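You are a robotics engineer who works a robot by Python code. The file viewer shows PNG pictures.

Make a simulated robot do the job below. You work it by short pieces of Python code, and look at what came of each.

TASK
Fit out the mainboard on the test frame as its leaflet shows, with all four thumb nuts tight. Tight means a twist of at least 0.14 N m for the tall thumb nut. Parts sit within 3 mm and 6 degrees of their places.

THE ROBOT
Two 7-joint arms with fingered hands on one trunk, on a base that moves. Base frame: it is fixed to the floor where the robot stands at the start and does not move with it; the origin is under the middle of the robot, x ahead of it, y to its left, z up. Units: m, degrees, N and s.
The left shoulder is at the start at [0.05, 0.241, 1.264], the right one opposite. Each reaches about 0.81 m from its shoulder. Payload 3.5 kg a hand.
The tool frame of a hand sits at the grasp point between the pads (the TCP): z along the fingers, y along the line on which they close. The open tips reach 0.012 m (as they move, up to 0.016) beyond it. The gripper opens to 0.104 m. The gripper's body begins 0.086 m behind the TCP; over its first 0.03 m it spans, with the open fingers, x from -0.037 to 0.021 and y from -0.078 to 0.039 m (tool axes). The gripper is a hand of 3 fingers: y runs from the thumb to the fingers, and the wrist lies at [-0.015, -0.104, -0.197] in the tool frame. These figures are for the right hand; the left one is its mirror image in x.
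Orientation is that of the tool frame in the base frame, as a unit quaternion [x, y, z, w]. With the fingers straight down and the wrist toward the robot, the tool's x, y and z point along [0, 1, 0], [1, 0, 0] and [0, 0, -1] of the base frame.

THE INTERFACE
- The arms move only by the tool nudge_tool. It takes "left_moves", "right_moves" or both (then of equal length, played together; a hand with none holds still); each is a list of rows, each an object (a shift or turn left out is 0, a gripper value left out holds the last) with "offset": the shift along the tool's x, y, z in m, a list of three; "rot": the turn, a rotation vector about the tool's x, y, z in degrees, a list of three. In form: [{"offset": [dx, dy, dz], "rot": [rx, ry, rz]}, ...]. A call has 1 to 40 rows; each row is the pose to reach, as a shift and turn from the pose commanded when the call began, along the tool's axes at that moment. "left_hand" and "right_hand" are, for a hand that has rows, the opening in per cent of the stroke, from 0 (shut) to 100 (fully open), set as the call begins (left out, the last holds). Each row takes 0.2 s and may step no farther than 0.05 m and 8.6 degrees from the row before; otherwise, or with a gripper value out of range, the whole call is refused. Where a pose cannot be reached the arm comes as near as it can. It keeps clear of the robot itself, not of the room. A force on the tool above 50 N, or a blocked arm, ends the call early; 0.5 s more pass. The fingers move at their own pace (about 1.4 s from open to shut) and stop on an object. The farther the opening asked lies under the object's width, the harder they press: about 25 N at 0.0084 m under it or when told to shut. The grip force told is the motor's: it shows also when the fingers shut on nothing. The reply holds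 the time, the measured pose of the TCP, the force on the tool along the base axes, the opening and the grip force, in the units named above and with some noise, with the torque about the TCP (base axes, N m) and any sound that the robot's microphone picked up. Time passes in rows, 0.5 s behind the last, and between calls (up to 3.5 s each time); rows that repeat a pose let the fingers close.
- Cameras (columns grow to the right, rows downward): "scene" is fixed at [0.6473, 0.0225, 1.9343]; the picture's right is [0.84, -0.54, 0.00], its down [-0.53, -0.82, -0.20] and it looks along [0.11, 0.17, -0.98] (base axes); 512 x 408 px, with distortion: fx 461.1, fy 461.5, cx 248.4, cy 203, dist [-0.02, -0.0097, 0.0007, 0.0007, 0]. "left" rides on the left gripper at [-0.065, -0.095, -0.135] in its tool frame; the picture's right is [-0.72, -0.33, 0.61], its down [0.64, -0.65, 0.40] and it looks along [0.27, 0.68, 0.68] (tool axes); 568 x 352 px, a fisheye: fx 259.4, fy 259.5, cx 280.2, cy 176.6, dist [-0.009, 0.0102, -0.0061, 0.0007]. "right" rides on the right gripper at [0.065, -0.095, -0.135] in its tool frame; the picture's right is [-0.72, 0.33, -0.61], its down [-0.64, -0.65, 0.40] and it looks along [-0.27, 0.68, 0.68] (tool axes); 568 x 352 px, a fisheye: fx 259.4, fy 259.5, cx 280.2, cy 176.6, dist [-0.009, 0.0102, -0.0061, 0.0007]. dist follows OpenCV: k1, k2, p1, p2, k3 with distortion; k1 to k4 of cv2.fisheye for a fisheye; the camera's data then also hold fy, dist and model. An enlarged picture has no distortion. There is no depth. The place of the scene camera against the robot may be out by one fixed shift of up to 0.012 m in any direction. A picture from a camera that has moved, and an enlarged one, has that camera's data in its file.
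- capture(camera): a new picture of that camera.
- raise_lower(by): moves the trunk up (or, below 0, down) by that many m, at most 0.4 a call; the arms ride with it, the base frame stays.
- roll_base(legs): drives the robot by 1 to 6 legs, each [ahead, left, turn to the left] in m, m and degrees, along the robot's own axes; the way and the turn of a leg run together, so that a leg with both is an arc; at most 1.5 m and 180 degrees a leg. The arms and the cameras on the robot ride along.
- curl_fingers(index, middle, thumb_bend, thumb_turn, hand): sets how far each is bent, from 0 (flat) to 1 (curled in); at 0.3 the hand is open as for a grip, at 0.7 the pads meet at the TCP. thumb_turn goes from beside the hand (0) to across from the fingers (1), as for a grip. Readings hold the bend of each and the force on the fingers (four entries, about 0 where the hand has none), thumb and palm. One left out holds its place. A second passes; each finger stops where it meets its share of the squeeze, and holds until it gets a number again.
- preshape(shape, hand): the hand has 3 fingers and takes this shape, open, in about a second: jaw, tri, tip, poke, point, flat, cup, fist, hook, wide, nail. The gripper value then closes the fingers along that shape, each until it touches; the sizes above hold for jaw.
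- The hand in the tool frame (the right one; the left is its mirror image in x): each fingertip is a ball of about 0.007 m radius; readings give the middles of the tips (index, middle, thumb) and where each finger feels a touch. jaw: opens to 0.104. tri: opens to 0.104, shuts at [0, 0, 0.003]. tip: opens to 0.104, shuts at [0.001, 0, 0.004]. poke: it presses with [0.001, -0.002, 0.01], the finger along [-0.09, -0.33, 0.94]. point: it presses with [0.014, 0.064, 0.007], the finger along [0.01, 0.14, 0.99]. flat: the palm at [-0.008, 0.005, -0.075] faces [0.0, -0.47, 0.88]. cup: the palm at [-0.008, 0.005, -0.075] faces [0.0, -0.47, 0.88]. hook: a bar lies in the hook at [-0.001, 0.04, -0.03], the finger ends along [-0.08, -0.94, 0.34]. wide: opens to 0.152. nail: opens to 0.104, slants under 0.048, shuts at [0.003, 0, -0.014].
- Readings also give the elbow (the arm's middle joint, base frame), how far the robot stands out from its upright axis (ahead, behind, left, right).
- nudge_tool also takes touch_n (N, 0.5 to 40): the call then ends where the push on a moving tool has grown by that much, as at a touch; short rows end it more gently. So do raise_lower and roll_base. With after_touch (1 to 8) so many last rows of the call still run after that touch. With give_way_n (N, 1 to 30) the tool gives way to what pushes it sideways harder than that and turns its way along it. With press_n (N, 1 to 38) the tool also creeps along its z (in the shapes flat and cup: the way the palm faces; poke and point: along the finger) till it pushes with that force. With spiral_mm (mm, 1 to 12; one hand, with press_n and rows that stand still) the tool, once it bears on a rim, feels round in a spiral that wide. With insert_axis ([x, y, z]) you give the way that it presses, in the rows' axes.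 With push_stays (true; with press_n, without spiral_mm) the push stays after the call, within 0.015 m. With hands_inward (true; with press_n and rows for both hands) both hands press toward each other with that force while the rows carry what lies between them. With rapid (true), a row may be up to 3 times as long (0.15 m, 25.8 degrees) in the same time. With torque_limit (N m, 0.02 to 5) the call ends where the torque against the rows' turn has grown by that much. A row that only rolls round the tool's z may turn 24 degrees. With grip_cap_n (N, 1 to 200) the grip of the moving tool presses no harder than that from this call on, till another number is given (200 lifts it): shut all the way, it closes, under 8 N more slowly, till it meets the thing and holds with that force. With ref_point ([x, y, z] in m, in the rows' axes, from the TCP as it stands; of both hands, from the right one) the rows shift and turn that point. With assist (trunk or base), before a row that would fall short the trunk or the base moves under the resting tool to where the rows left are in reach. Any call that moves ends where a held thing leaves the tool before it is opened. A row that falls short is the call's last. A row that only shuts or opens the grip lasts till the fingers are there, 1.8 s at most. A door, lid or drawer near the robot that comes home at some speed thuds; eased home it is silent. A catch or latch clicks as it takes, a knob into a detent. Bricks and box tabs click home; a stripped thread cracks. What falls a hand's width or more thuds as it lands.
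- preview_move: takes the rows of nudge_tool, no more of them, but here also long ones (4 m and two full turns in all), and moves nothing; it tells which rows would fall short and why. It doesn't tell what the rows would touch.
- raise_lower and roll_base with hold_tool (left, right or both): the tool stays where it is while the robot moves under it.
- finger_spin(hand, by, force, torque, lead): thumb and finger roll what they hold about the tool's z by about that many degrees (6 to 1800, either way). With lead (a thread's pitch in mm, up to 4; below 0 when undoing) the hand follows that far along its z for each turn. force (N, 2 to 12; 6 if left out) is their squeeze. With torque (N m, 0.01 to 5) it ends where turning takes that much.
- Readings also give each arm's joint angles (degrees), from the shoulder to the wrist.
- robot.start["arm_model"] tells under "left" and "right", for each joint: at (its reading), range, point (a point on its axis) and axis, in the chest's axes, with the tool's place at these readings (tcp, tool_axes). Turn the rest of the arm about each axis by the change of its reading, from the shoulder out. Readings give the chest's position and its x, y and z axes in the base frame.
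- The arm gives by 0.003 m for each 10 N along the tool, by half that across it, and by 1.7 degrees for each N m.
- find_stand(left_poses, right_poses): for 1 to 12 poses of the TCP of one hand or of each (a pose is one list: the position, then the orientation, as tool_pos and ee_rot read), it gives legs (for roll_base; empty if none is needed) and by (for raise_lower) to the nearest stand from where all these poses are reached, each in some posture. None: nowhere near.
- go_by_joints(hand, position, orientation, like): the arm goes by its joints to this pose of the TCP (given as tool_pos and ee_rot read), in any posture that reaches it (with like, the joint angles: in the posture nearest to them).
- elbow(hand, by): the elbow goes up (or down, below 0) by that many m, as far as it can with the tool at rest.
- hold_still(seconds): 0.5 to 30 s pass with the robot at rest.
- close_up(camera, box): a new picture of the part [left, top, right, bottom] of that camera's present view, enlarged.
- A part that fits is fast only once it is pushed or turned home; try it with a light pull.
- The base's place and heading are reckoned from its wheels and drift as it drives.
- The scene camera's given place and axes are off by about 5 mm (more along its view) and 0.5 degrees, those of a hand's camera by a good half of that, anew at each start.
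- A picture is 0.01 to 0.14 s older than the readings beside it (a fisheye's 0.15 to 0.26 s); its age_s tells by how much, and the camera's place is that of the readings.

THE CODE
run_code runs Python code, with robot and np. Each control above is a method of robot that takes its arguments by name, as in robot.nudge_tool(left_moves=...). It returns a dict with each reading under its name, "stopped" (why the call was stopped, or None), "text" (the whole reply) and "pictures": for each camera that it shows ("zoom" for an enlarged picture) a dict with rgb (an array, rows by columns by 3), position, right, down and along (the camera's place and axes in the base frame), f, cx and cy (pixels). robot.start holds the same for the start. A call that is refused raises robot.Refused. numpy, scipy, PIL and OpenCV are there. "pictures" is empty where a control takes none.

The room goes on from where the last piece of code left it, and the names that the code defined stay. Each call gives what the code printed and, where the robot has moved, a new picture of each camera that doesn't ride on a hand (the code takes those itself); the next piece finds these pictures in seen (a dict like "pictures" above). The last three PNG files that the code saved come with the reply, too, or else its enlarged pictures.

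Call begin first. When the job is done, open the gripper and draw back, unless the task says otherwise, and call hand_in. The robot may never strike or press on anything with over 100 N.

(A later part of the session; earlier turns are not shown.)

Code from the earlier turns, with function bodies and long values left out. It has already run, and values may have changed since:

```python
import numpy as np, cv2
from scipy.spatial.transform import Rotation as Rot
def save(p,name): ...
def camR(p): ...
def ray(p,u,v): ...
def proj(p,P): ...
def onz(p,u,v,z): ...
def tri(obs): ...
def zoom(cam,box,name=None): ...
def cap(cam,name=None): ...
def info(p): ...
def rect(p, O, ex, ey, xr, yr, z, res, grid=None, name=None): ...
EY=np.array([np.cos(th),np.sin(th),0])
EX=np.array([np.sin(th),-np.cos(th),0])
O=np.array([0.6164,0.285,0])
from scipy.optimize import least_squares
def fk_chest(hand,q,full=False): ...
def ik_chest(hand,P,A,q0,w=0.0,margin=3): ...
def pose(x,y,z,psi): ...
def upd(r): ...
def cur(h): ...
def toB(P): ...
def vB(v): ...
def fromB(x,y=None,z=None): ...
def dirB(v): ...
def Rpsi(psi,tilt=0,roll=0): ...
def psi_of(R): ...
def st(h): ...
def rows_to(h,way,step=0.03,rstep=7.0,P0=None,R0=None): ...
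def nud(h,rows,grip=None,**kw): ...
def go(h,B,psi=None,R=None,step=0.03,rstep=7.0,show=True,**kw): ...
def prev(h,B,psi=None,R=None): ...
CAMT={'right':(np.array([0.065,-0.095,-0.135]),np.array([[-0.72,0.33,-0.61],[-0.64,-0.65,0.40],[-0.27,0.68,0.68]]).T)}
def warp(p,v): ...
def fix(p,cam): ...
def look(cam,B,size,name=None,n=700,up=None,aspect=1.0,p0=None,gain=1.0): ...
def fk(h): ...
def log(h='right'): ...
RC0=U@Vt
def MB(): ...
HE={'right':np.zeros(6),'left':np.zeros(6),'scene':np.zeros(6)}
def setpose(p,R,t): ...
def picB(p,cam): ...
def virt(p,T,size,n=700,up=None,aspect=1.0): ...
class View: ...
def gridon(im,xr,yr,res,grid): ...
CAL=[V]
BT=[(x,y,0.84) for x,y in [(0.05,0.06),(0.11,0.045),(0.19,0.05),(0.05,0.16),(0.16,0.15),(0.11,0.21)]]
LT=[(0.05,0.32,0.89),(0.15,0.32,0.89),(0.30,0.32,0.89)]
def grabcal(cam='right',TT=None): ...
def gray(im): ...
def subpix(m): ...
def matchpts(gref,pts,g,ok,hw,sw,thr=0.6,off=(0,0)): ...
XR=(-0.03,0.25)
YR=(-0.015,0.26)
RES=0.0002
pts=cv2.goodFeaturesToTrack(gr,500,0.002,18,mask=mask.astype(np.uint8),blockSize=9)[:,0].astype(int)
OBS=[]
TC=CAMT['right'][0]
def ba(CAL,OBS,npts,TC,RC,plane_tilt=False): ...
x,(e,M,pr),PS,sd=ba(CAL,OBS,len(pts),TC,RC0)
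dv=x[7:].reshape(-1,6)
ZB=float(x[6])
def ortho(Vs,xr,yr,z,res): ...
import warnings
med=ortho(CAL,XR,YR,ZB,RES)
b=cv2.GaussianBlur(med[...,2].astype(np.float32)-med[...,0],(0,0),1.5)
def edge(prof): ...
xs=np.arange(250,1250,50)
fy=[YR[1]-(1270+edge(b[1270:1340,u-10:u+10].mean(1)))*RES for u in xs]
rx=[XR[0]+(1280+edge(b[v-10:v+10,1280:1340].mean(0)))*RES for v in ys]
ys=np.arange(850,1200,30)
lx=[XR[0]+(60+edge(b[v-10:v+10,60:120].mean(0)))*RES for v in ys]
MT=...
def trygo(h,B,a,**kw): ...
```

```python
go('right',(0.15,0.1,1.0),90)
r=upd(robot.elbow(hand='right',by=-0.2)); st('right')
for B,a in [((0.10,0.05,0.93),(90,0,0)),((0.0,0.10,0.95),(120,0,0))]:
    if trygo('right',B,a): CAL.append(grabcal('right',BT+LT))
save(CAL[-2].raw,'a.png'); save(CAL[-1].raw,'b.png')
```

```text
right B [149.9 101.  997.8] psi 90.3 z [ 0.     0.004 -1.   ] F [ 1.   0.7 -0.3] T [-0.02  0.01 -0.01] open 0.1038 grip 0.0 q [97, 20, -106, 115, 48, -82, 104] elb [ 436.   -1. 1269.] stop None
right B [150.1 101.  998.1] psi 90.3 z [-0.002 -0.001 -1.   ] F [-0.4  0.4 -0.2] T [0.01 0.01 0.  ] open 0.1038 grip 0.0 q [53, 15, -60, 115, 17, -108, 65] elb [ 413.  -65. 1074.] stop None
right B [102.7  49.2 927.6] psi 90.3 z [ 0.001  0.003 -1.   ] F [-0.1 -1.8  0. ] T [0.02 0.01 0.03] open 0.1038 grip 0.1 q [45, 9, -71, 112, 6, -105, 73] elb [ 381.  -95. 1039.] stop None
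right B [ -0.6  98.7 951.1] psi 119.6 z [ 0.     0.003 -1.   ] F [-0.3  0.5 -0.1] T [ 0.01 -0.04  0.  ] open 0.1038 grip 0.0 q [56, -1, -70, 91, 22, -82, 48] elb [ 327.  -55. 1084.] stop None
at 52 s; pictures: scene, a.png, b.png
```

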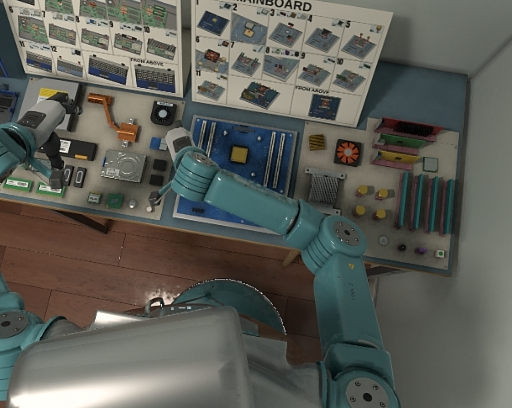

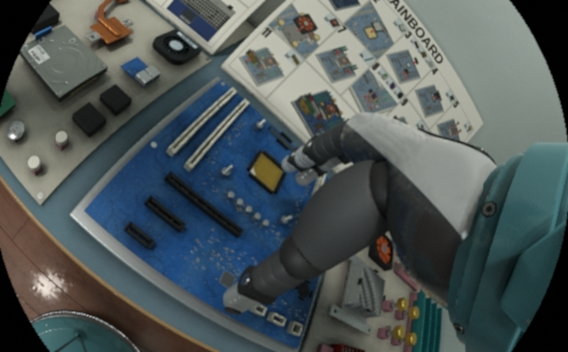

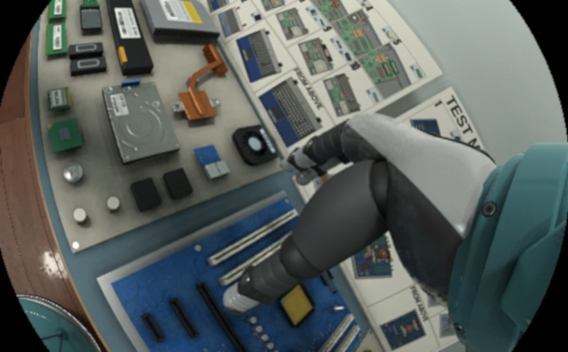

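```python
def getobs(Vs,gr,pts,z,sw=35):
    OBS=[]
    for k,V in enumerate(Vs):
        im,ok=V.rect([0,0,z],[1,0,0],[0,1,0],XR,YR,RES,False)
        m=matchpts(gr,pts,gray(im),ok,18,sw,0.65)
        Hm,inl=cv2.findHomography(pts[m[:,0].astype(int)].astype(float),m[:,1:3],cv2.RANSAC,1.5)
        m=m[inl[:,0]>0]; d=m[:,1:3]-pts[m[:,0].astype(int)]
        print(k,len(inl),len(m),d.mean(0)*0.2,d.std(0)*0.2)
        P=np.c_[XR[0]+m[:,1]*RES,YR[1]-m[:,2]*RES,np.full(len(m),z)]
        D=(P-V.t)@V.R; D/=np.linalg.norm(D,axis=1)[:,None]
        OBS.append((m[:,0].astype(int),D))
    return OBS
gr=gray(med)
pts=np.round(np.c_[(M[:,0]-XR[0])/RES,(YR[1]-M[:,1])/RES]).astype(int)
OBS=getobs(CAL,gr,pts,ZB)
x,(e,M,pr),PS,sd=ba(CAL,OBS,len(pts),TC,RC0)
print('rms mm',e.std()*1000,'he',x[:3]*1000,np.degrees(x[3:6]),'z0',x[6],'sd',sd[:7]*1000)
print('cam rep err mm / deg'); dv=x[7:].reshape(-1,6); print(np.c_[dv[:,:3]*1000,np.degrees(dv[:,3:]),pr*1000].round(2))
M0=np.c_[XR[0]+pts[:,0]*RES,YR[1]-pts[:,1]*RES]; A,_=cv2.estimateAffinePartial2D(M0*1000,M*1000); print(A,np.hypot(A[0,0],A[1,0])*238.4)
```

```text
0 500 498 [-0.0019 -0.0038] [0.0358 0.0576]
1 456 455 [-0.0017 -0.0019] [0.0537 0.0347]
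2 456 455 [-0.0032 -0.0019] [0.0406 0.0299]
3 453 452 [-0.0036  0.0017] [0.0246 0.07  ]
4 464 461 [-0.0038  0.0102] [0.0316 0.0826]
5 449 447 [-0.0041 -0.0044] [0.0834 0.0563]
6 454 452 [ 0.0005 -0.0019] [0.0811 0.0694]
7 431 431 [-0.     -0.0016] [0.0526 0.0319]
8 459 458 [-0.0053  0.0035] [0.0244 0.0688]
9 235 234 [3.2472 1.3187] [0.2313 0.4217]
10 390 352 [ 2.4655 -0.7752] [0.2189 0.244 ]
11 487 479 [1.7231 0.1524] [0.4542 0.4574]
12 348 279 [-2.8009  3.2876] [0.3146 0.5091]
13 159 151 [-3.0812  1.103 ] [0.0986 0.0829]
rms mm 0.062490561643931006 he [-0.8473  3.1271 -1.4951] [0.0981 0.0643 0.1267] z0 0.8431777747769146 sd [0.4778 0.334  0.6252 0.9688 0.7246 1.1956 0.6777]
cam rep err mm / deg
[[-1.25 -0.05 -1.09  0.04  0.02  0.05  0.59 -0.71  1.24]
 [-1.13  0.42  0.55 -0.03  0.01 -0.1   0.04  0.13  0.24]
 [-0.28 -0.51 -0.09 -0.06 -0.02  0.06 -0.13  0.44  1.64]
 [-0.11  0.19 -0.19  0.08  0.1   0.13 -0.69 -1.08  0.91]
 [ 1.13 -0.19  0.25  0.01  0.1  -0.06  1.06 -0.7  -0.31]
 [ 0.32  0.59 -0.67  0.03 -0.03  0.14  0.42 -0.69 -0.27]
 [-0.39 -0.2  -0.75  0.04 -0.07 -0.04  0.24  0.19 -0.69]
 [-0.93  0.74  0.82  0.06  0.04 -0.03  0.08 -0.2   0.66]
 [-0.34 -0.14 -1.05 -0.06  0.08 -0.02 -0.12 -0.43  0.94]
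 [ 0.04  0.81  1.62  0.04  0.19  0.02 -0.11  0.31 -0.62]
 [-0.04 -0.49  0.13 -0.01  0.01  0.15 -1.72  0.28 -0.32]
 [-0.52  0.04 -0.71 -0.03  0.05 -0.11  0.32 -0.01 -2.03]
 [ 0.74  0.6   0.72  0.11 -0.05 -0.05  0.5  -0.14 -0.14]
 [ 0.63  0.34 -0.24  0.06  0.06 -0.03  1.14  0.3  -0.19]]
[[ 1.0166  0.0021 -2.1764]
 [-0.0021  1.0166 -1.6051]] 242.3543714933522
at 52 s; pictures: none, as the robot has not moved
```

```python
def ba2(CAL,OBS,PTS,TC,RC,z_prior=None):
    # PTS known board xy (metric); unknown: he, z0, planar placement, per view errors
    n=len(CAL)
    def poses(x):
        he=x[:6]; out=[]
        for V,d in zip(CAL,x[10:].reshape(n,6)):
            R0,t0=V.raw['R_rep'],V.raw['t_rep']
            Rn=Rot.from_rotvec(d[3:]).as_matrix()@R0; tn=t0+d[:3]
            out.append((Rn@Rot.from_rotvec(he[3:]).as_matrix(),tn+Rn@he[:3],Rn,tn))
        return out
    def f(x,det=False):
        he=x[:6]; z0=x[6]; c,s=np.cos(x[9]),np.sin(x[9]); W=PTS@np.array([[c,s],[-s,c]])+x[7:9]; e=[]; pr=[]; dv=x[10:].reshape(n,6)
        for k,((R,t,Rn,tn),(idx,D)) in enumerate(zip(poses(x),OBS)):
            d=D@R.T; P=t+d*((z0-t[2])/d[:,2])[:,None]; e.append((P[:,:2]-W[idx]).ravel())
            pr.append(tn-Rn@RC.T@TC-CAL[k].toolP)
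        e=np.concatenate(e)
        if det: return e,np.array(pr)
        return np.r_[e/0.0002,dv[:,:3].ravel()/0.0007,dv[:,3:].ravel()/0.0015,np.ravel(pr)/0.0007,he[:3]/0.003,he[3:]/0.006]
    x0=np.zeros(10+6*n); x0[6]=0.843
    s=least_squares(f,x0,x_scale=0.001,loss='soft_l1',f_scale=2)
    return s.x,f(s.x,True),poses(s.x),np.sqrt(np.diag(np.linalg.inv(s.jac.T@s.jac)))
# board-metric coordinates of the points
a=0.0134; c,s=np.cos(a),np.sin(a)
Ai=cv2.invertAffineTransform(A); Mold=(M*1000@Ai[:,:2].T+Ai[:,2])/1000
PTS=((Mold-np.array([-0.0095,-0.0041]))@np.array([[c,-s],[s,c]]))*244/238.4
x,(e,pr),PS,sd=ba2(CAL,OBS,PTS,TC,RC0)
print('rms mm',e.std()*1000,'he',x[:3]*1000,np.degrees(x[3:6]),'z0',x[6],'place',x[7:10],'sd',sd[:10]*1000)
dv=x[10:].reshape(-1,6); print(np.c_[dv[:,:3]*1000,np.degrees(dv[:,3:]),pr*1000].round(2)); print(dv[:,:3].std()*1000,pr.std()*1000)
HE['right']=x[:6].copy(); ZB=float(x[6])
def reframe(tx,ty,a):
    # the true board frame sits at (tx,ty) turned by a in the present B frame
    global O,EX,EY
    O=O+tx*EX+ty*EY; c,s=np.cos(a),np.sin(a); EX,EY=c*EX+s*EY,-s*EX+c*EY
    Q=np.array([[c,s,0],[-s,c,0],[0,0,1]]); return Q,np.array([tx,ty,0])
Q,t0=reframe(*x[7:10])
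for V,(R,t,Rn,tn) in zip(CAL,PS):
    V.setpose(Q@R,Q@(t-t0)); V.raw['R_rep']=Q@V.raw['R_rep']; V.raw['t_rep']=Q@(V.raw['t_rep']-t0); V.toolP=Q@(V.toolP-t0); V.toolR=Q@V.toolR
XR=(-0.02,0.26); YR=(-0.015,0.26)
med=ortho(CAL[:9],XR,YR,ZB,RES); GR=gray(med)
PIX=np.round(np.c_[(PTS[:,0]-XR[0])/RES,(YR[1]-PTS[:,1])/RES]).astype(int)
CAL[4].top(XR,YR,ZB,0.00025,'a.png',0.02)
```

```text
rms mm 0.06301335400151231 he [-0.0883  2.6407 -2.7782] [0.1166 0.057  0.114 ] z0 0.8428525136463259 place [-0.0128 -0.0063  0.0117] sd [0.4378 0.3046 0.5316 0.8403 0.6033 1.0572 0.671  0.2515 0.3082 1.3139]
[[-1.06 -0.15 -1.24  0.04  0.02  0.05  0.78 -0.83  1.08]
 [-1.23  0.56  0.19 -0.03  0.01 -0.1  -0.06  0.26 -0.12]
 [-0.38 -0.22 -0.31 -0.06 -0.02  0.06 -0.22  0.73  1.42]
 [-0.19  0.7  -0.2   0.08  0.09  0.13 -0.74 -0.57  0.9 ]
 [ 1.11 -0.15  0.55  0.01  0.08 -0.06  1.11 -0.68  0.01]
 [ 0.23  0.5  -0.6   0.02 -0.03  0.14  0.32 -0.81 -0.23]
 [-0.3  -0.53 -0.85  0.04 -0.07 -0.04  0.33 -0.14 -0.79]
 [-1.    0.78  0.6   0.05  0.04 -0.03  0.01 -0.18  0.43]
 [-0.4   0.04 -1.13 -0.06  0.08 -0.02 -0.19 -0.25  0.86]
 [ 0.23  0.96  1.57  0.05  0.09  0.01  0.32  0.47 -0.51]
 [ 0.92 -0.38  0.54 -0.02  0.    0.15 -0.74  0.38  0.1 ]
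 [-0.02  0.05  0.18 -0.04  0.03 -0.11  0.88 -0.01 -1.11]
 [ 0.29  0.12  0.37  0.1  -0.04 -0.05  0.05 -0.64 -0.51]
 [-0.29  0.08 -0.4   0.05  0.06 -0.03  0.21  0.01 -0.38]]
0.6422077806298002 0.6031832490627707
at 52 s; pictures: a.png
```

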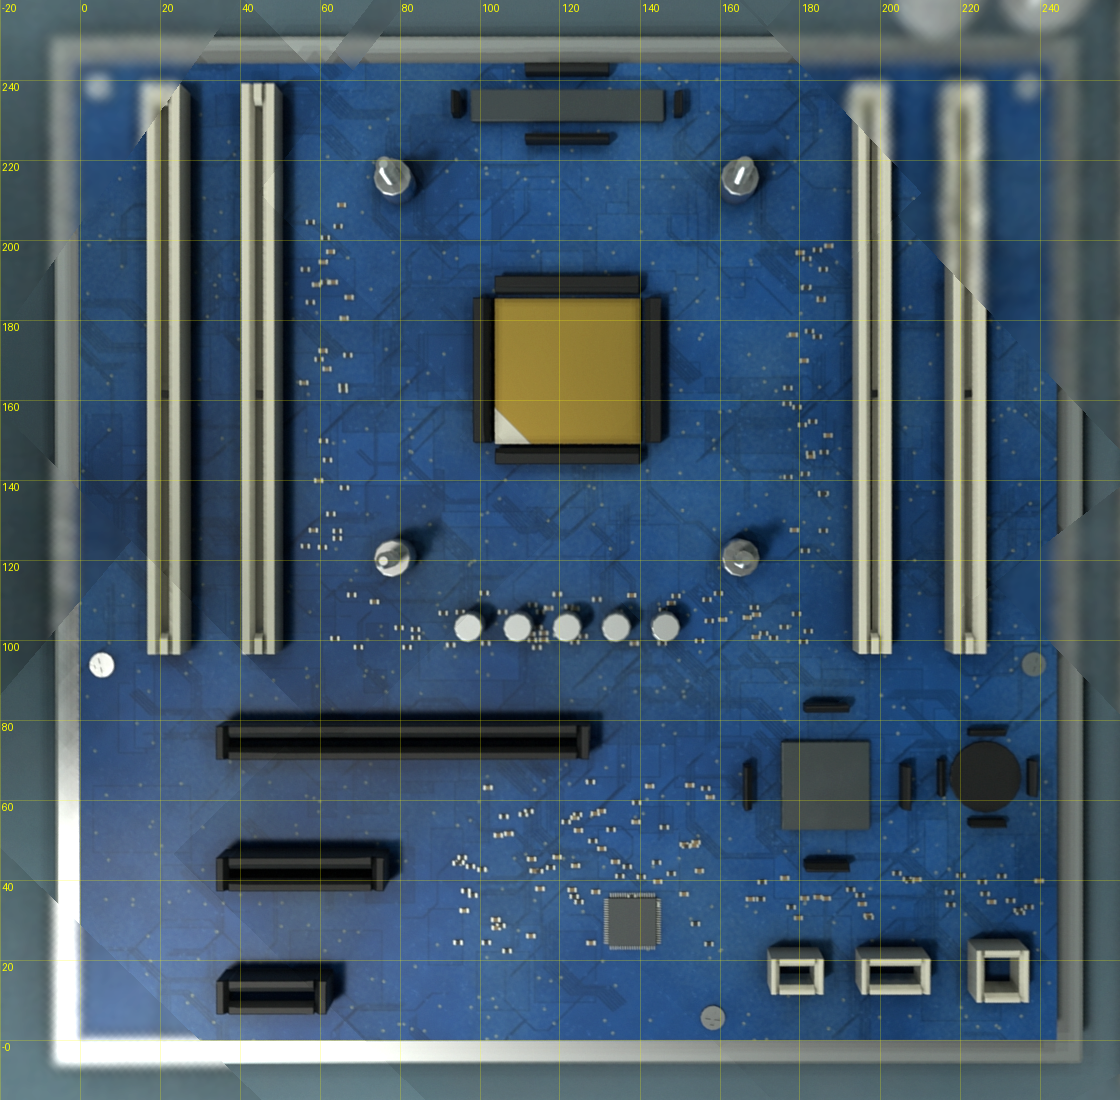

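```python
CAL[10].top((0.25,0.68),(-0.04,0.34),0.832,0.00035,'a.png',0.05)
CAL[9].top((0.25,0.48),(-0.02,0.30),0.832,0.00028,'b.png',0.05)
CAL[8].top((0.25,0.48),(-0.02,0.30),0.832,0.00028,'c.png',0.05)
```

```text
at 52 s; pictures: a.png, b.png, c.png
```

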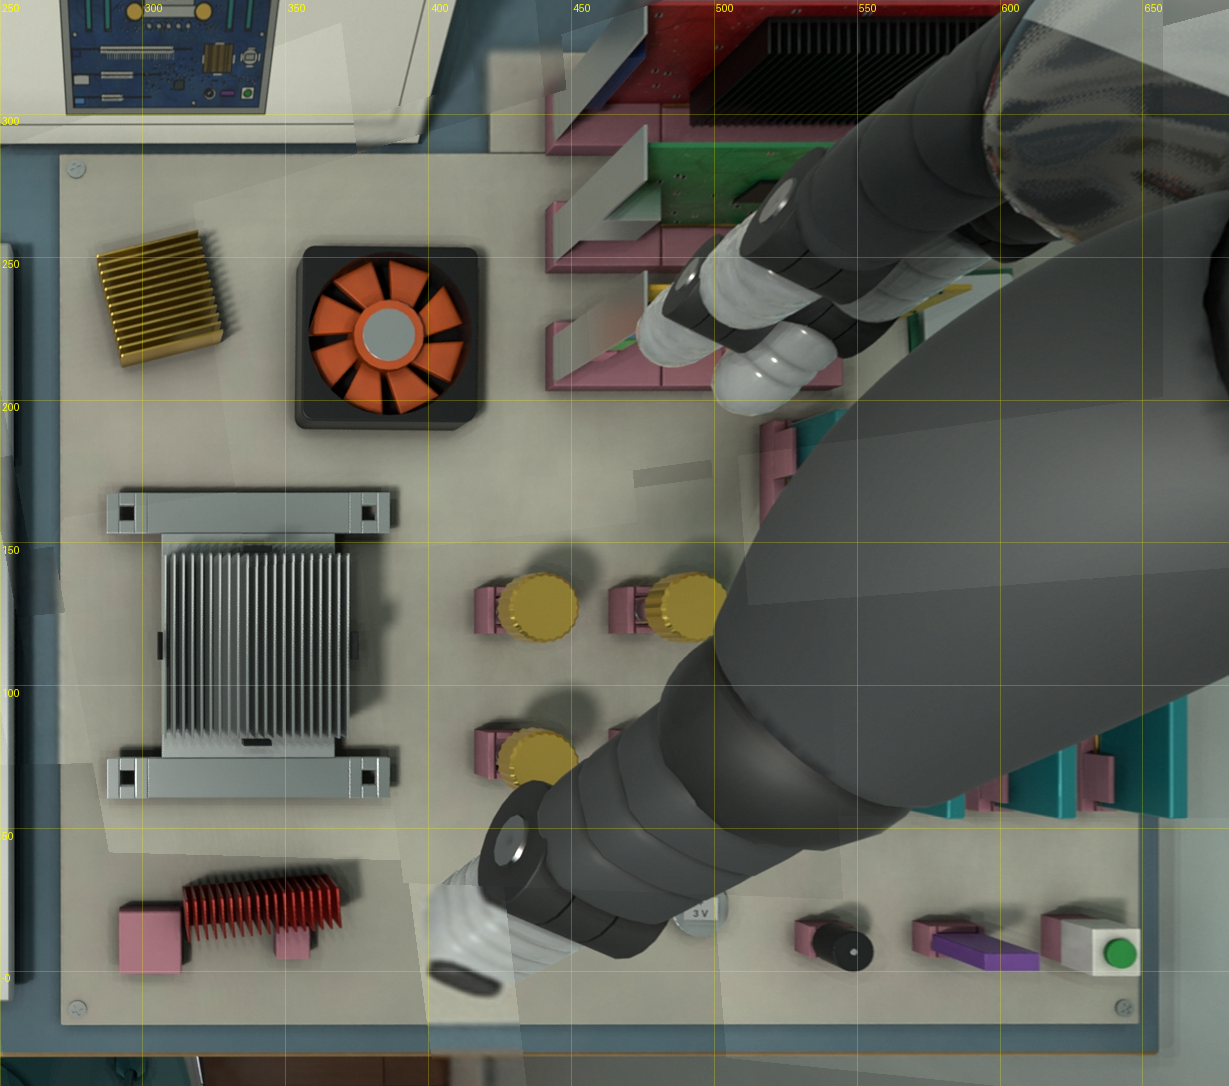

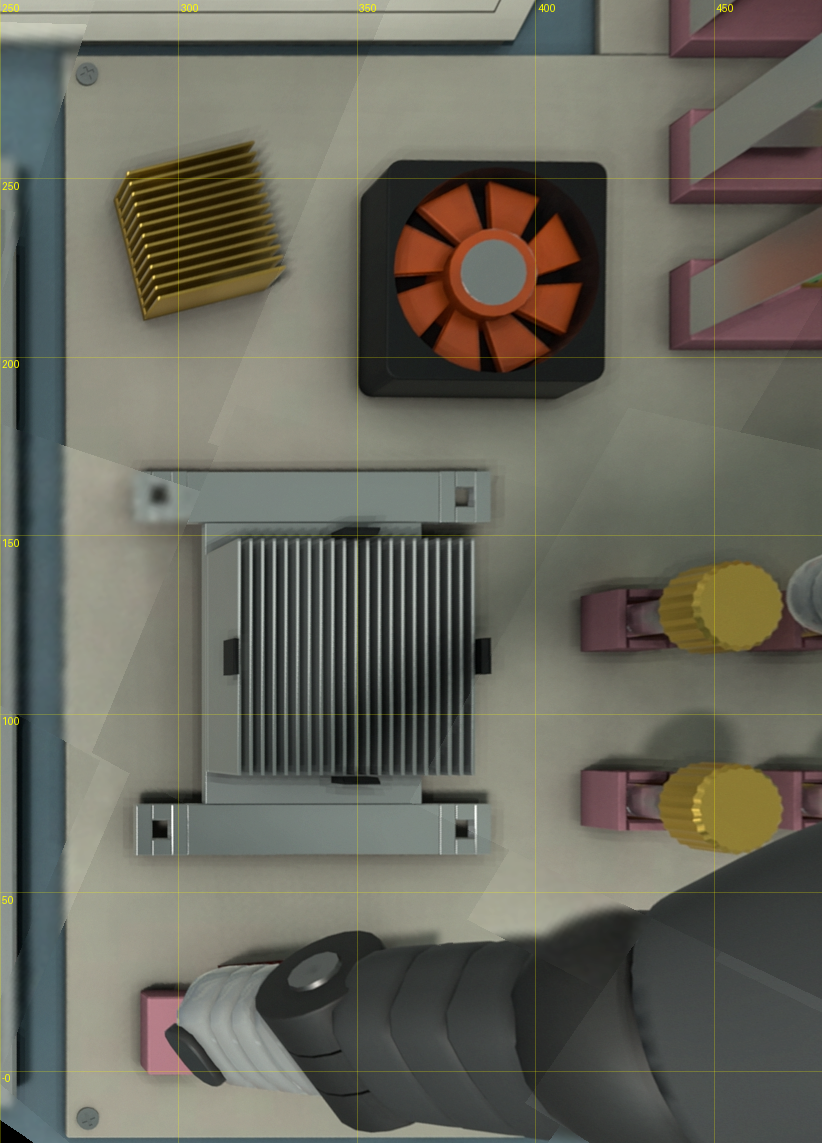

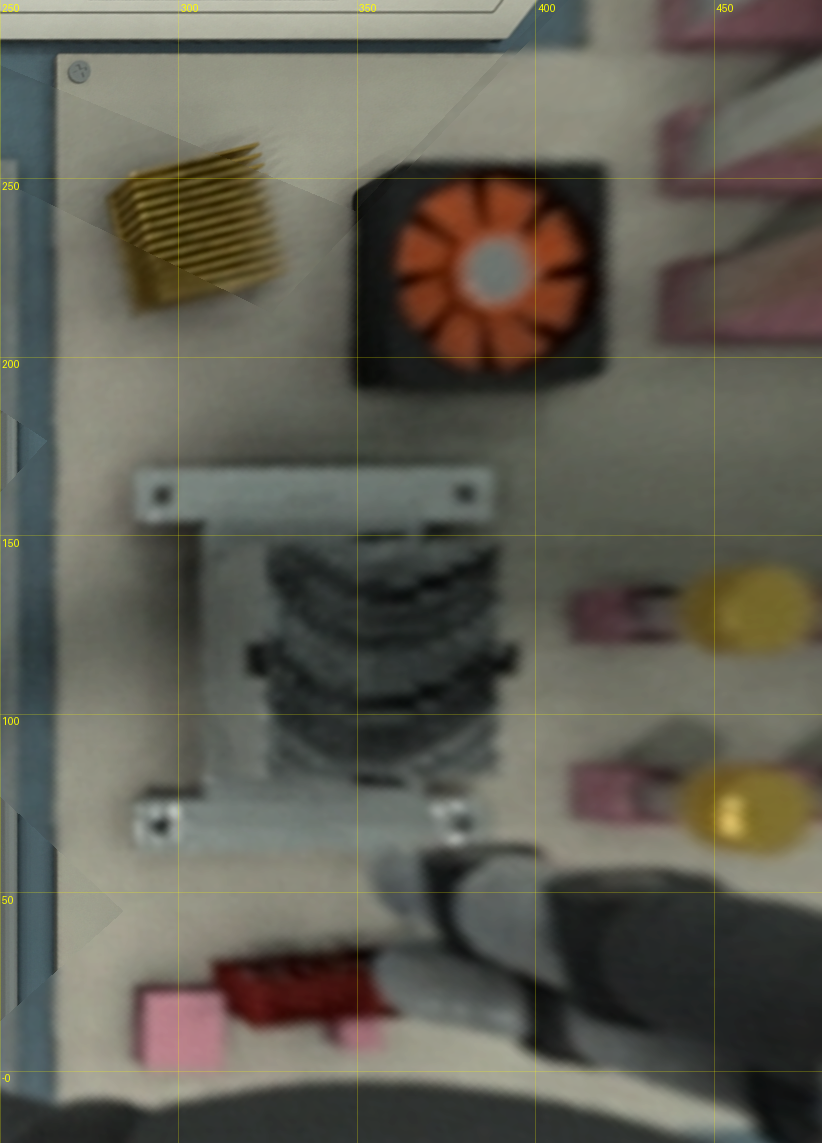

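```python
src=r'''
def board_obs(V,sw=25,thr=0.62,tol=2.0):
    im,ok=V.rect([0,0,ZB],[1,0,0],[0,1,0],XR,YR,RES,False)
    m=matchpts(GR,PIX,gray(im),ok,18,sw,thr)
    if len(m)<8: return None
    src_=PIX[m[:,0].astype(int)].astype(float)
    Hm,inl=cv2.findHomography(src_,m[:,1:3],cv2.RANSAC,tol) if len(m)>25 else cv2.estimateAffine2D(src_,m[:,1:3].copy(),ransacReprojThreshold=tol)
    if Hm is None: return None
    m=m[inl[:,0]>0]
    P=np.c_[XR[0]+m[:,1]*RES,YR[1]-m[:,2]*RES,np.full(len(m),ZB)]
    D=(P-V.t)@V.R; D/=np.linalg.norm(D,axis=1)[:,None]
    return m[:,0].astype(int),D
PXY=np.c_[XR[0]+PIX[:,0]*RES,YR[1]-PIX[:,1]*RES]
'''
open('lib8.py','w').write(src); exec(src)
go('right',(0.33,0.06,1.0),100)
Mx=np.diag([-1,1,1.]); TCL=Mx@TC; RCL=Mx@RC0@np.diag([-1,1,1.])
p=cap('left'); P,R=cur('left'); print(R.T@camR(p),RCL)
CALL=[]
BT=[(x,y,ZB) for x,y in [(0.06,0.06),(0.12,0.045),(0.2,0.05),(0.065,0.16),(0.175,0.15),(0.122,0.21)]]
for B,a in [((-0.02,0.08,1.0),(80,0,0)),((0.02,0.12,0.94),(90,0,0)),((0.08,0.17,0.95),(50,0,0)),((0.12,0.2,0.97),(15,10,0))]:
    if trygo('left',B,a): CALL.append(grabcal('left',BT+LT))
save(CALL[-2].raw,'a.png'); save(CALL[-1].raw,'b.png')
```

```text
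right B [ 326.2   62.5 1000.8] psi 100.3 z [ 0.001 -0.006 -1.   ] F [-0.5  0.4  0.1] T [0.04 0.01 0.03] open 0.1038 grip 0.1 q [43, 53, -47, 137, 37, -88, 54] elb [ 602. -155. 1118.] stop None
[[-0.7185  0.6412  0.2693]
 [-0.3282 -0.654   0.6816]
 [ 0.6132  0.4014  0.6804]] [[-0.7201  0.6397  0.2689]
 [-0.326  -0.654   0.6827]
 [ 0.6125  0.4039  0.6794]]
left B [ -21.5   81.3 1001.6] psi 80.0 z [-0.001 -0.002 -1.   ] F [-0.2  0.1 -0.2] T [0.01 0.01 0.02] open 0.1036 grip 0.0 q [42, 38, -44, 132, 30, -97, 49] elb [-279. -134. 1078.] stop None
left B [ 21.5 121.9 938.5] psi 90.1 z [-0.006 -0.002 -1.   ] F [ 0.6 -0.   0.9] T [-0.   -0.01  0.  ] open 0.1036 grip 0.0 q [41, 26, -52, 116, 15, -94, 56] elb [-220. -120. 1045.] stop None
left B [ 79.3 170.1 951.1] psi 49.9 z [-0.004 -0.004 -1.   ] F [0.4 0.5 0.2] T [ 0.04  0.02 -0.02] open 0.1036 grip 0.2 q [53, 24, -55, 97, 43, -71, 16] elb [-208.  -74. 1086.] stop None
left B [120.9 198.1 968.2] psi 14.7 z [-0.164 -0.048 -0.985] F [ 0.6  0.7 -0.1] T [-0.04 -0.02 -0.02] open 0.1036 grip 0.0 q [69, 8, -58, 63, 68, -77, -31] elb [-127.  -18. 1148.] stop None
at 63 s; pictures: scene, a.png, b.png
```

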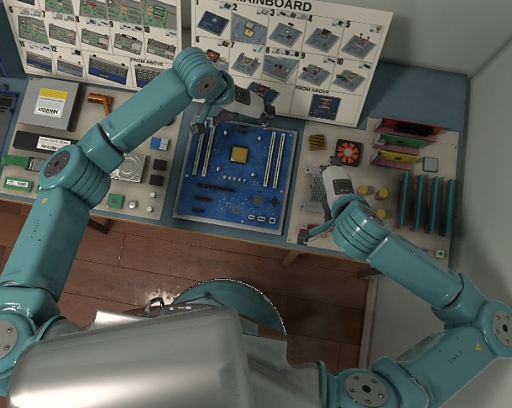

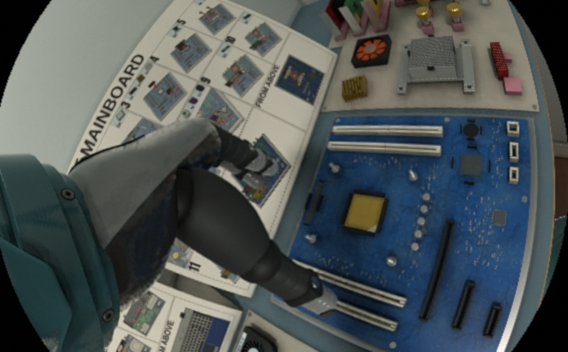

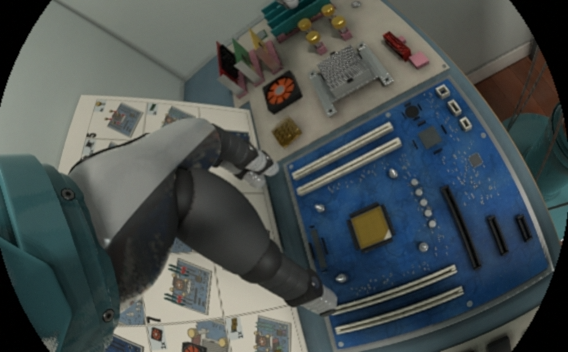

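```python
r=upd(robot.elbow(hand='right',by=-0.12)); st('right')
for B,a in [((0.10,0.16,1.0),(80,28,0)),((0.08,0.10,0.97),(90,0,-20)),((0.06,0.08,0.95),(120,0,0)),((0.12,0.13,0.93),(70,10,10))]:
    if trygo('left',B,a): CALL.append(grabcal('left',BT+LT))
OBSL=[board_obs(V,45) for V in CALL]; print([len(o[0]) for o in OBSL])
x,(e,pr),PS,sd=ba2(CALL,OBSL,PXY,TCL,RCL)
print('rms mm',e.std()*1000,'he',x[:3]*1000,np.degrees(x[3:6]),'z0',x[6],'place',x[7:10],'sd',sd[:10]*1000)
dv=x[10:].reshape(-1,6); print(np.c_[dv[:,:3]*1000,np.degrees(dv[:,3:]),pr*1000].round(2)); print(dv[:,:3].std()*1000,pr.std()*1000)
```

```text
right B [ 326.4   62.5 1001.3] psi 100.3 z [ 0.001 -0.006 -1.   ] F [ 0.6 -0.  -0.2] T [ 0.01  0.01 -0.01] open 0.1038 grip 0.1 q [21, 26, -17, 137, 23, -106, 25] elb [ 497. -191. 1006.] stop None
left B [ 99.7 159.7 998.9] psi 80.1 z [-0.087 -0.461 -0.883] F [-0.1  0.4  0.4] T [-0.04 -0.01  0.02] open 0.1036 grip 0.1 q [74, 8, -64, 74, 56, -98, 45] elb [-128.  -14. 1169.] stop None
left B [ 78.6 100.5 970.8] psi 90.2 z [ 0.341 -0.004 -0.94 ] F [-0.9 -0.2  0.7] T [ 0.01 -0.02  0.  ] open 0.1036 grip 0.0 q [48, 33, -60, 122, 26, -80, 77] elb [-252. -109. 1077.] stop None
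left B [ 60.9  81.4 950.8] psi 120.5 z [-0.001  0.002 -1.   ] F [-1.2  0.9  0.2] T [-0.   -0.01 -0.01] open 0.1036 grip 0.1 q [65, 18, -83, 113, 28, -115, 111] elb [-177.  -40. 1123.] stop None
left B [122.3 128.8 929. ] psi 69.6 z [-0.222 -0.099 -0.97 ] F [-0.8 -0.2  0.2] T [ 0.03 -0.   -0.01] open 0.1036 grip 0.1 q [74, 14, -88, 94, 42, -82, 58] elb [-154.  -14. 1157.] stop None
[467, 462, 457, 446, 455, 437, 435, 423]
rms mm 0.06830747964216383 he [ 0.6965  0.5968 -2.435 ] [-0.0828  0.0189 -0.0743] z0 0.840743809842593 place [ 0.0006  0.0008 -0.0006] sd [0.557  0.4828 0.7724 1.2632 0.9015 1.6175 0.8953 0.4426 0.4941 2.0783]
[[ 0.63  0.22  0.86 -0.   -0.06 -0.05 -0.2  -0.08 -0.01]
 [ 1.01 -0.62 -0.82  0.04  0.02 -0.02 -0.31 -0.22  0.24]
 [-0.63  0.13 -0.06  0.03 -0.03 -0.03 -0.7   0.3  -0.33]
 [ 0.65 -0.59  0.02  0.13  0.18 -0.    0.2   0.19  1.54]
 [ 0.01 -0.44  0.37  0.    0.04  0.18 -0.57  0.48  0.29]
 [ 0.24 -0.22 -0.65  0.06 -0.15 -0.07 -0.2   0.49  0.46]
 [-0.84  0.98 -0.47 -0.01 -0.09  0.03  0.67 -0.5   0.05]
 [ 0.39 -0.17 -1.04 -0.02  0.02 -0.06 -0.27  0.15 -0.2 ]]
0.591970164328231 0.46864330120268577
at 75 s; pictures: scene, 395_zoom.png, 396_zoom.png, 397_zoom.png
```

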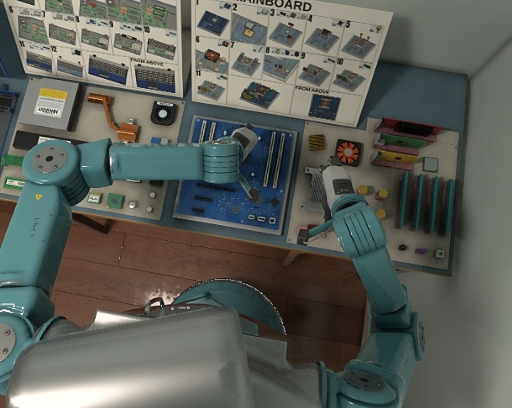

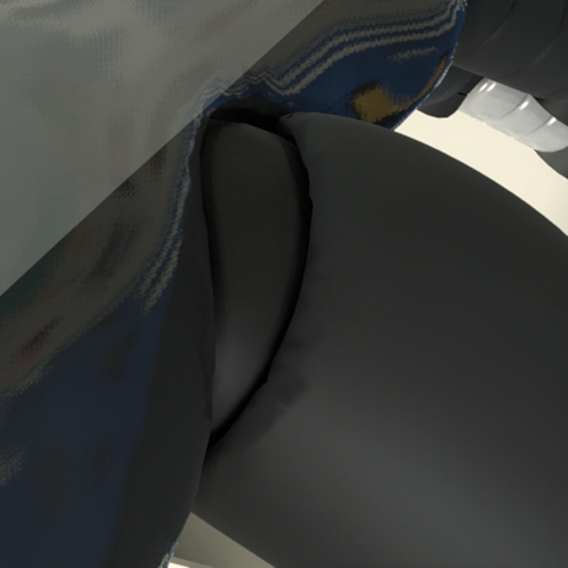

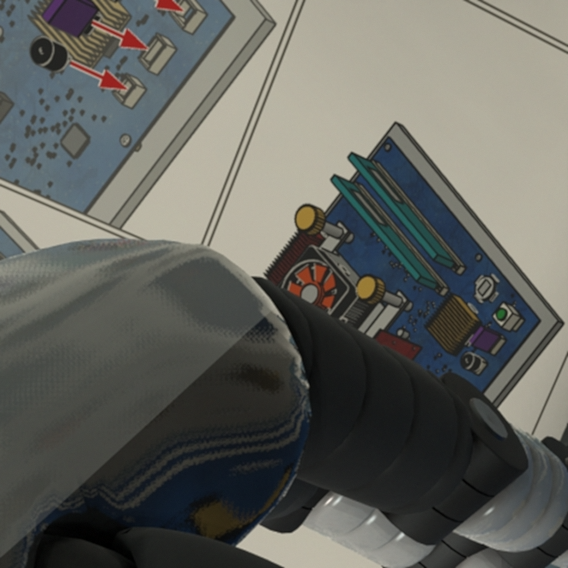

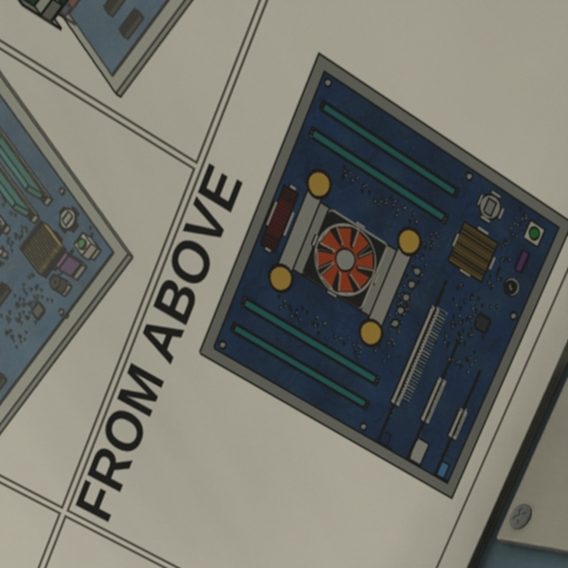

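```python
def fit_he(Vs,OB,TC_,RC_,zb_odom):
    # per view PnP against the board, then mean offset
    out=[]
    for V,(idx,D) in zip(Vs,OB):
        R,t=pnp(V.R,V.t,np.c_[PXY[idx],np.full(len(idx),zb_odom)],D)[:2]; V.setpose(R,t)
        R0,t0=V.raw['R_rep'],V.raw['t_rep']
        t1=V.toolP+(R0@RC_.T)@TC_
        out.append(np.r_[R0.T@(t-(t0+t1)/2),Rot.from_matrix(R0.T@R).as_rotvec()])
    out=np.array(out); print((out.mean(0)*1000).round(2),(out.std(0)*1000).round(2)); return out.mean(0)
src=r'''
def pnp(R0,t0,X,D,sp=0.003,sr=0.004,w=None):
    def f(x):
        R=Rot.from_rotvec(x[3:]).as_matrix()@R0; t=t0+x[:3]
        c=(X-t)@R; c/=np.linalg.norm(c,axis=1)[:,None]
        return np.r_[((c-D)/0.0008).ravel(),x[:3]/sp,x[3:]/sr]
    s=least_squares(f,np.zeros(6),x_scale=0.001,loss='soft_l1',f_scale=1.5); x=s.x
    cov=np.linalg.inv(s.jac.T@s.jac)
    return Rot.from_rotvec(x[3:]).as_matrix()@R0,t0+x[:3],np.sqrt(np.mean(s.fun[:-6]**2))*0.8,np.sqrt(np.diag(cov))
def cam2tool(cam,R,t):
    he=HE[cam]; Rn=R@Rot.from_rotvec(he[3:]).as_matrix().T; tn=t-Rn@he[:3]
    Rt=Rn@RCS[cam].T; return tn-Rt@TCS[cam],Rt
def tool2cam(cam,P,Rt):
    he=HE[cam]; Rn=Rt@RCS[cam]; tn=P+Rt@TCS[cam]
    return Rn@Rot.from_rotvec(he[3:]).as_matrix(),tn+Rn@he[:3]
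'''
open('lib9.py','w').write(src); exec(src)
TCS={'right':TC,'left':TCL}; RCS={'right':RC0,'left':RCL}
OBSR=[board_obs(V,15) for V in CAL]
for V,(R,t,Rn,tn) in zip(CALL,PS): V.setpose(R,t)
ZB=0.842
HE['right']=fit_he(CAL,OBSR,TC,RC0,ZB); HE['left']=fit_he(CALL,OBSL,TCL,RCL,ZB)
def loc(V,sw=20,show=True):
    o=board_obs(V,sw)
    if o is None or len(o[0])<10: print('no loc'); V.loc=False; return V
    idx,D=o; R,t,rms,sd=pnp(V.R,V.t,np.c_[PXY[idx],np.full(len(idx),ZB)],D)
    d=t-V.t; V.setpose(R,t); V.loc=True; V.P,V.Rt=cam2tool(V.cam,R,t)
    if show: print('loc',V.cam,len(idx),'rms %.2f'%rms,'sd',(sd[:3]*1000).round(2),'tcp',(V.P*1000).round(2),'vs read',((V.P-V.toolP)*1000).round(1),'rot',np.degrees(Rot.from_matrix(V.Rt@V.toolR.T).as_rotvec()).round(2))
    return V
def lv(cam,TT=None,**kw): return loc(grabcal(cam,BT if TT is None else TT),**kw)
T3=[BT[1],BT[3],BT[4]]
V0=lv('left',T3); Rt=V0.Rt
for d in ([0.01,0,0],[-0.01,0,0],[0,0.001,0],[0,0.001,0],[0,-0.002,0],[0,0,-0.01],[0,0,0.01],[0.0005,0,0]):
    nud('left',[{'offset':d}]*2); V=lv('left',T3,show=False); print(d,(Rt.T@(V.P-V0.P)*1000).round(2),np.degrees(Rot.from_matrix(Rt.T@V.Rt).as_rotvec()).round(2),((V.P-V.toolP)*1000).round(1))
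save(V.raw,'a.png')
```

```text
[-0.53  2.94 -2.13  2.2   0.8   2.01] [0.53 0.59 0.34 1.14 1.42 1.31]
[ 0.03  0.88 -3.76 -1.86  0.4  -1.88] [0.42 0.66 0.45 1.66 0.92 1.49]
loc left 297 rms 0.19 sd [0.16 0.14 0.1 ] tcp [121.56 128.68 928.77] vs read [-0.6  0.1 -0.2] rot [-0.02  0.17 -0.14]
[0.01, 0, 0] [ 9.78  0.76 -0.16] [ 0.   -0.14 -0.01] [-1.1  0.1  0. ]
[-0.01, 0, 0] [ 0.65  0.68 -0.81] [-0.01 -0.   -0.06] [-0.8  0.5  0.4]
[0, 0.001, 0] [ 0.61  1.29 -0.16] [ 0.02 -0.01 -0.06] [-0.4 -0.6 -0.3]
[0, 0.001, 0] [-0.05  1.98 -0.5 ] [ 0.   -0.   -0.04] [0.8 0.1 0.3]
[0, -0.002, 0] [ 0.23  1.   -0.52] [-0.03 -0.09 -0.02] [-0.4  1.6 -0.4]
[0, 0, -0.01] [ 0.99  0.7  -8.67] [ 0.03 -0.02 -0.06] [ 0.8 -0.7 -1.3]
[0, 0, 0.01] [ 1.96  1.16 -2.52] [-0.01 -0.01 -0.02] [0.4 0.5 2.1]
[0.0005, 0, 0] [ 2.63  0.99 -1.34] [-0.02 -0.15 -0.04] [-0.3  0.9  1.4]
at 80 s; pictures: scene, a.png
```

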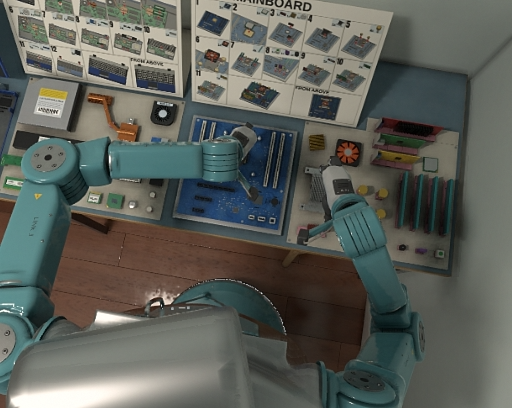

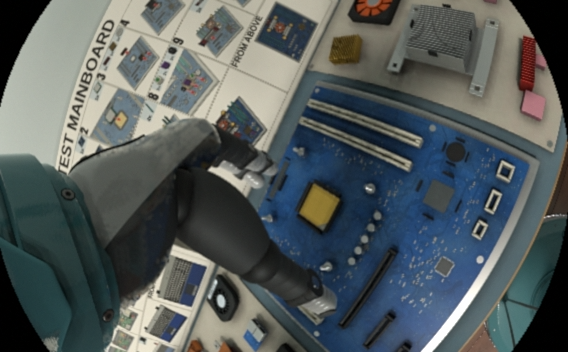

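```python
def montage(ims,name,cols=None):
    cols=cols or len(ims); h=max(i.shape[0] for i in ims); w=max(i.shape[1] for i in ims)
    rows=(len(ims)+cols-1)//cols; M=np.zeros((rows*(h+3),cols*(w+3),3),np.uint8)
    for k,i in enumerate(ims): r,c=divmod(k,cols); M[r*(h+3):r*(h+3)+i.shape[0],c*(w+3):c*(w+3)+i.shape[1]]=i
    save(M,name)
ALLV=CAL+CALL
for k,V in enumerate(ALLV): print(k,(V.t*1000).round(),end='; ')
montage([ALLV[k].look((0.122,0.168,ZB),0.07,n=560,grab=False,gain=1.6)['rgb'] for k in (1,3,12,17)],'a.png',2)
montage([ALLV[k].look((0.122,0.228,ZB+0.005),0.11,n=640,aspect=0.6,grab=False,gain=1.6)['rgb'] for k in (1,3,12,17)],'b.png',2)
montage([ALLV[k].look((0.205,0.045,ZB+0.003),0.10,n=600,grab=False,gain=1.6)['rgb'] for k in (1,2,17,16)],'c.png',2)
```

```text
0 [ 151.    5. 1094.]; 1 [ 110.   46. 1065.]; 2 [ 145.   67. 1085.]; 3 [ 141.  122. 1122.]; 4 [ 133.  136. 1157.]; 5 [ 194.    3. 1116.]; 6 [  57.   -4. 1084.]; 7 [  89.   52. 1084.]; 8 [ 131.  114. 1111.]; 9 [ 209.   95. 1105.]; 10 [ 295.  116. 1180.]; 11 [ 226.  124. 1246.]; 12 [  52.  -45. 1062.]; 13 [   6.  -13. 1085.]; 14 [  26.  -27. 1139.]; 15 [  87.   23. 1076.]; 16 [  66.   53. 1088.]; 17 [  68.  116. 1122.]; 18 [ 160.  126. 1166.]; 19 [  93.    2. 1123.]; 20 [ 166.   29. 1089.]; 21 [ 178.   27. 1068.];
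at 80 s; pictures: a.png, b.png, c.png
```

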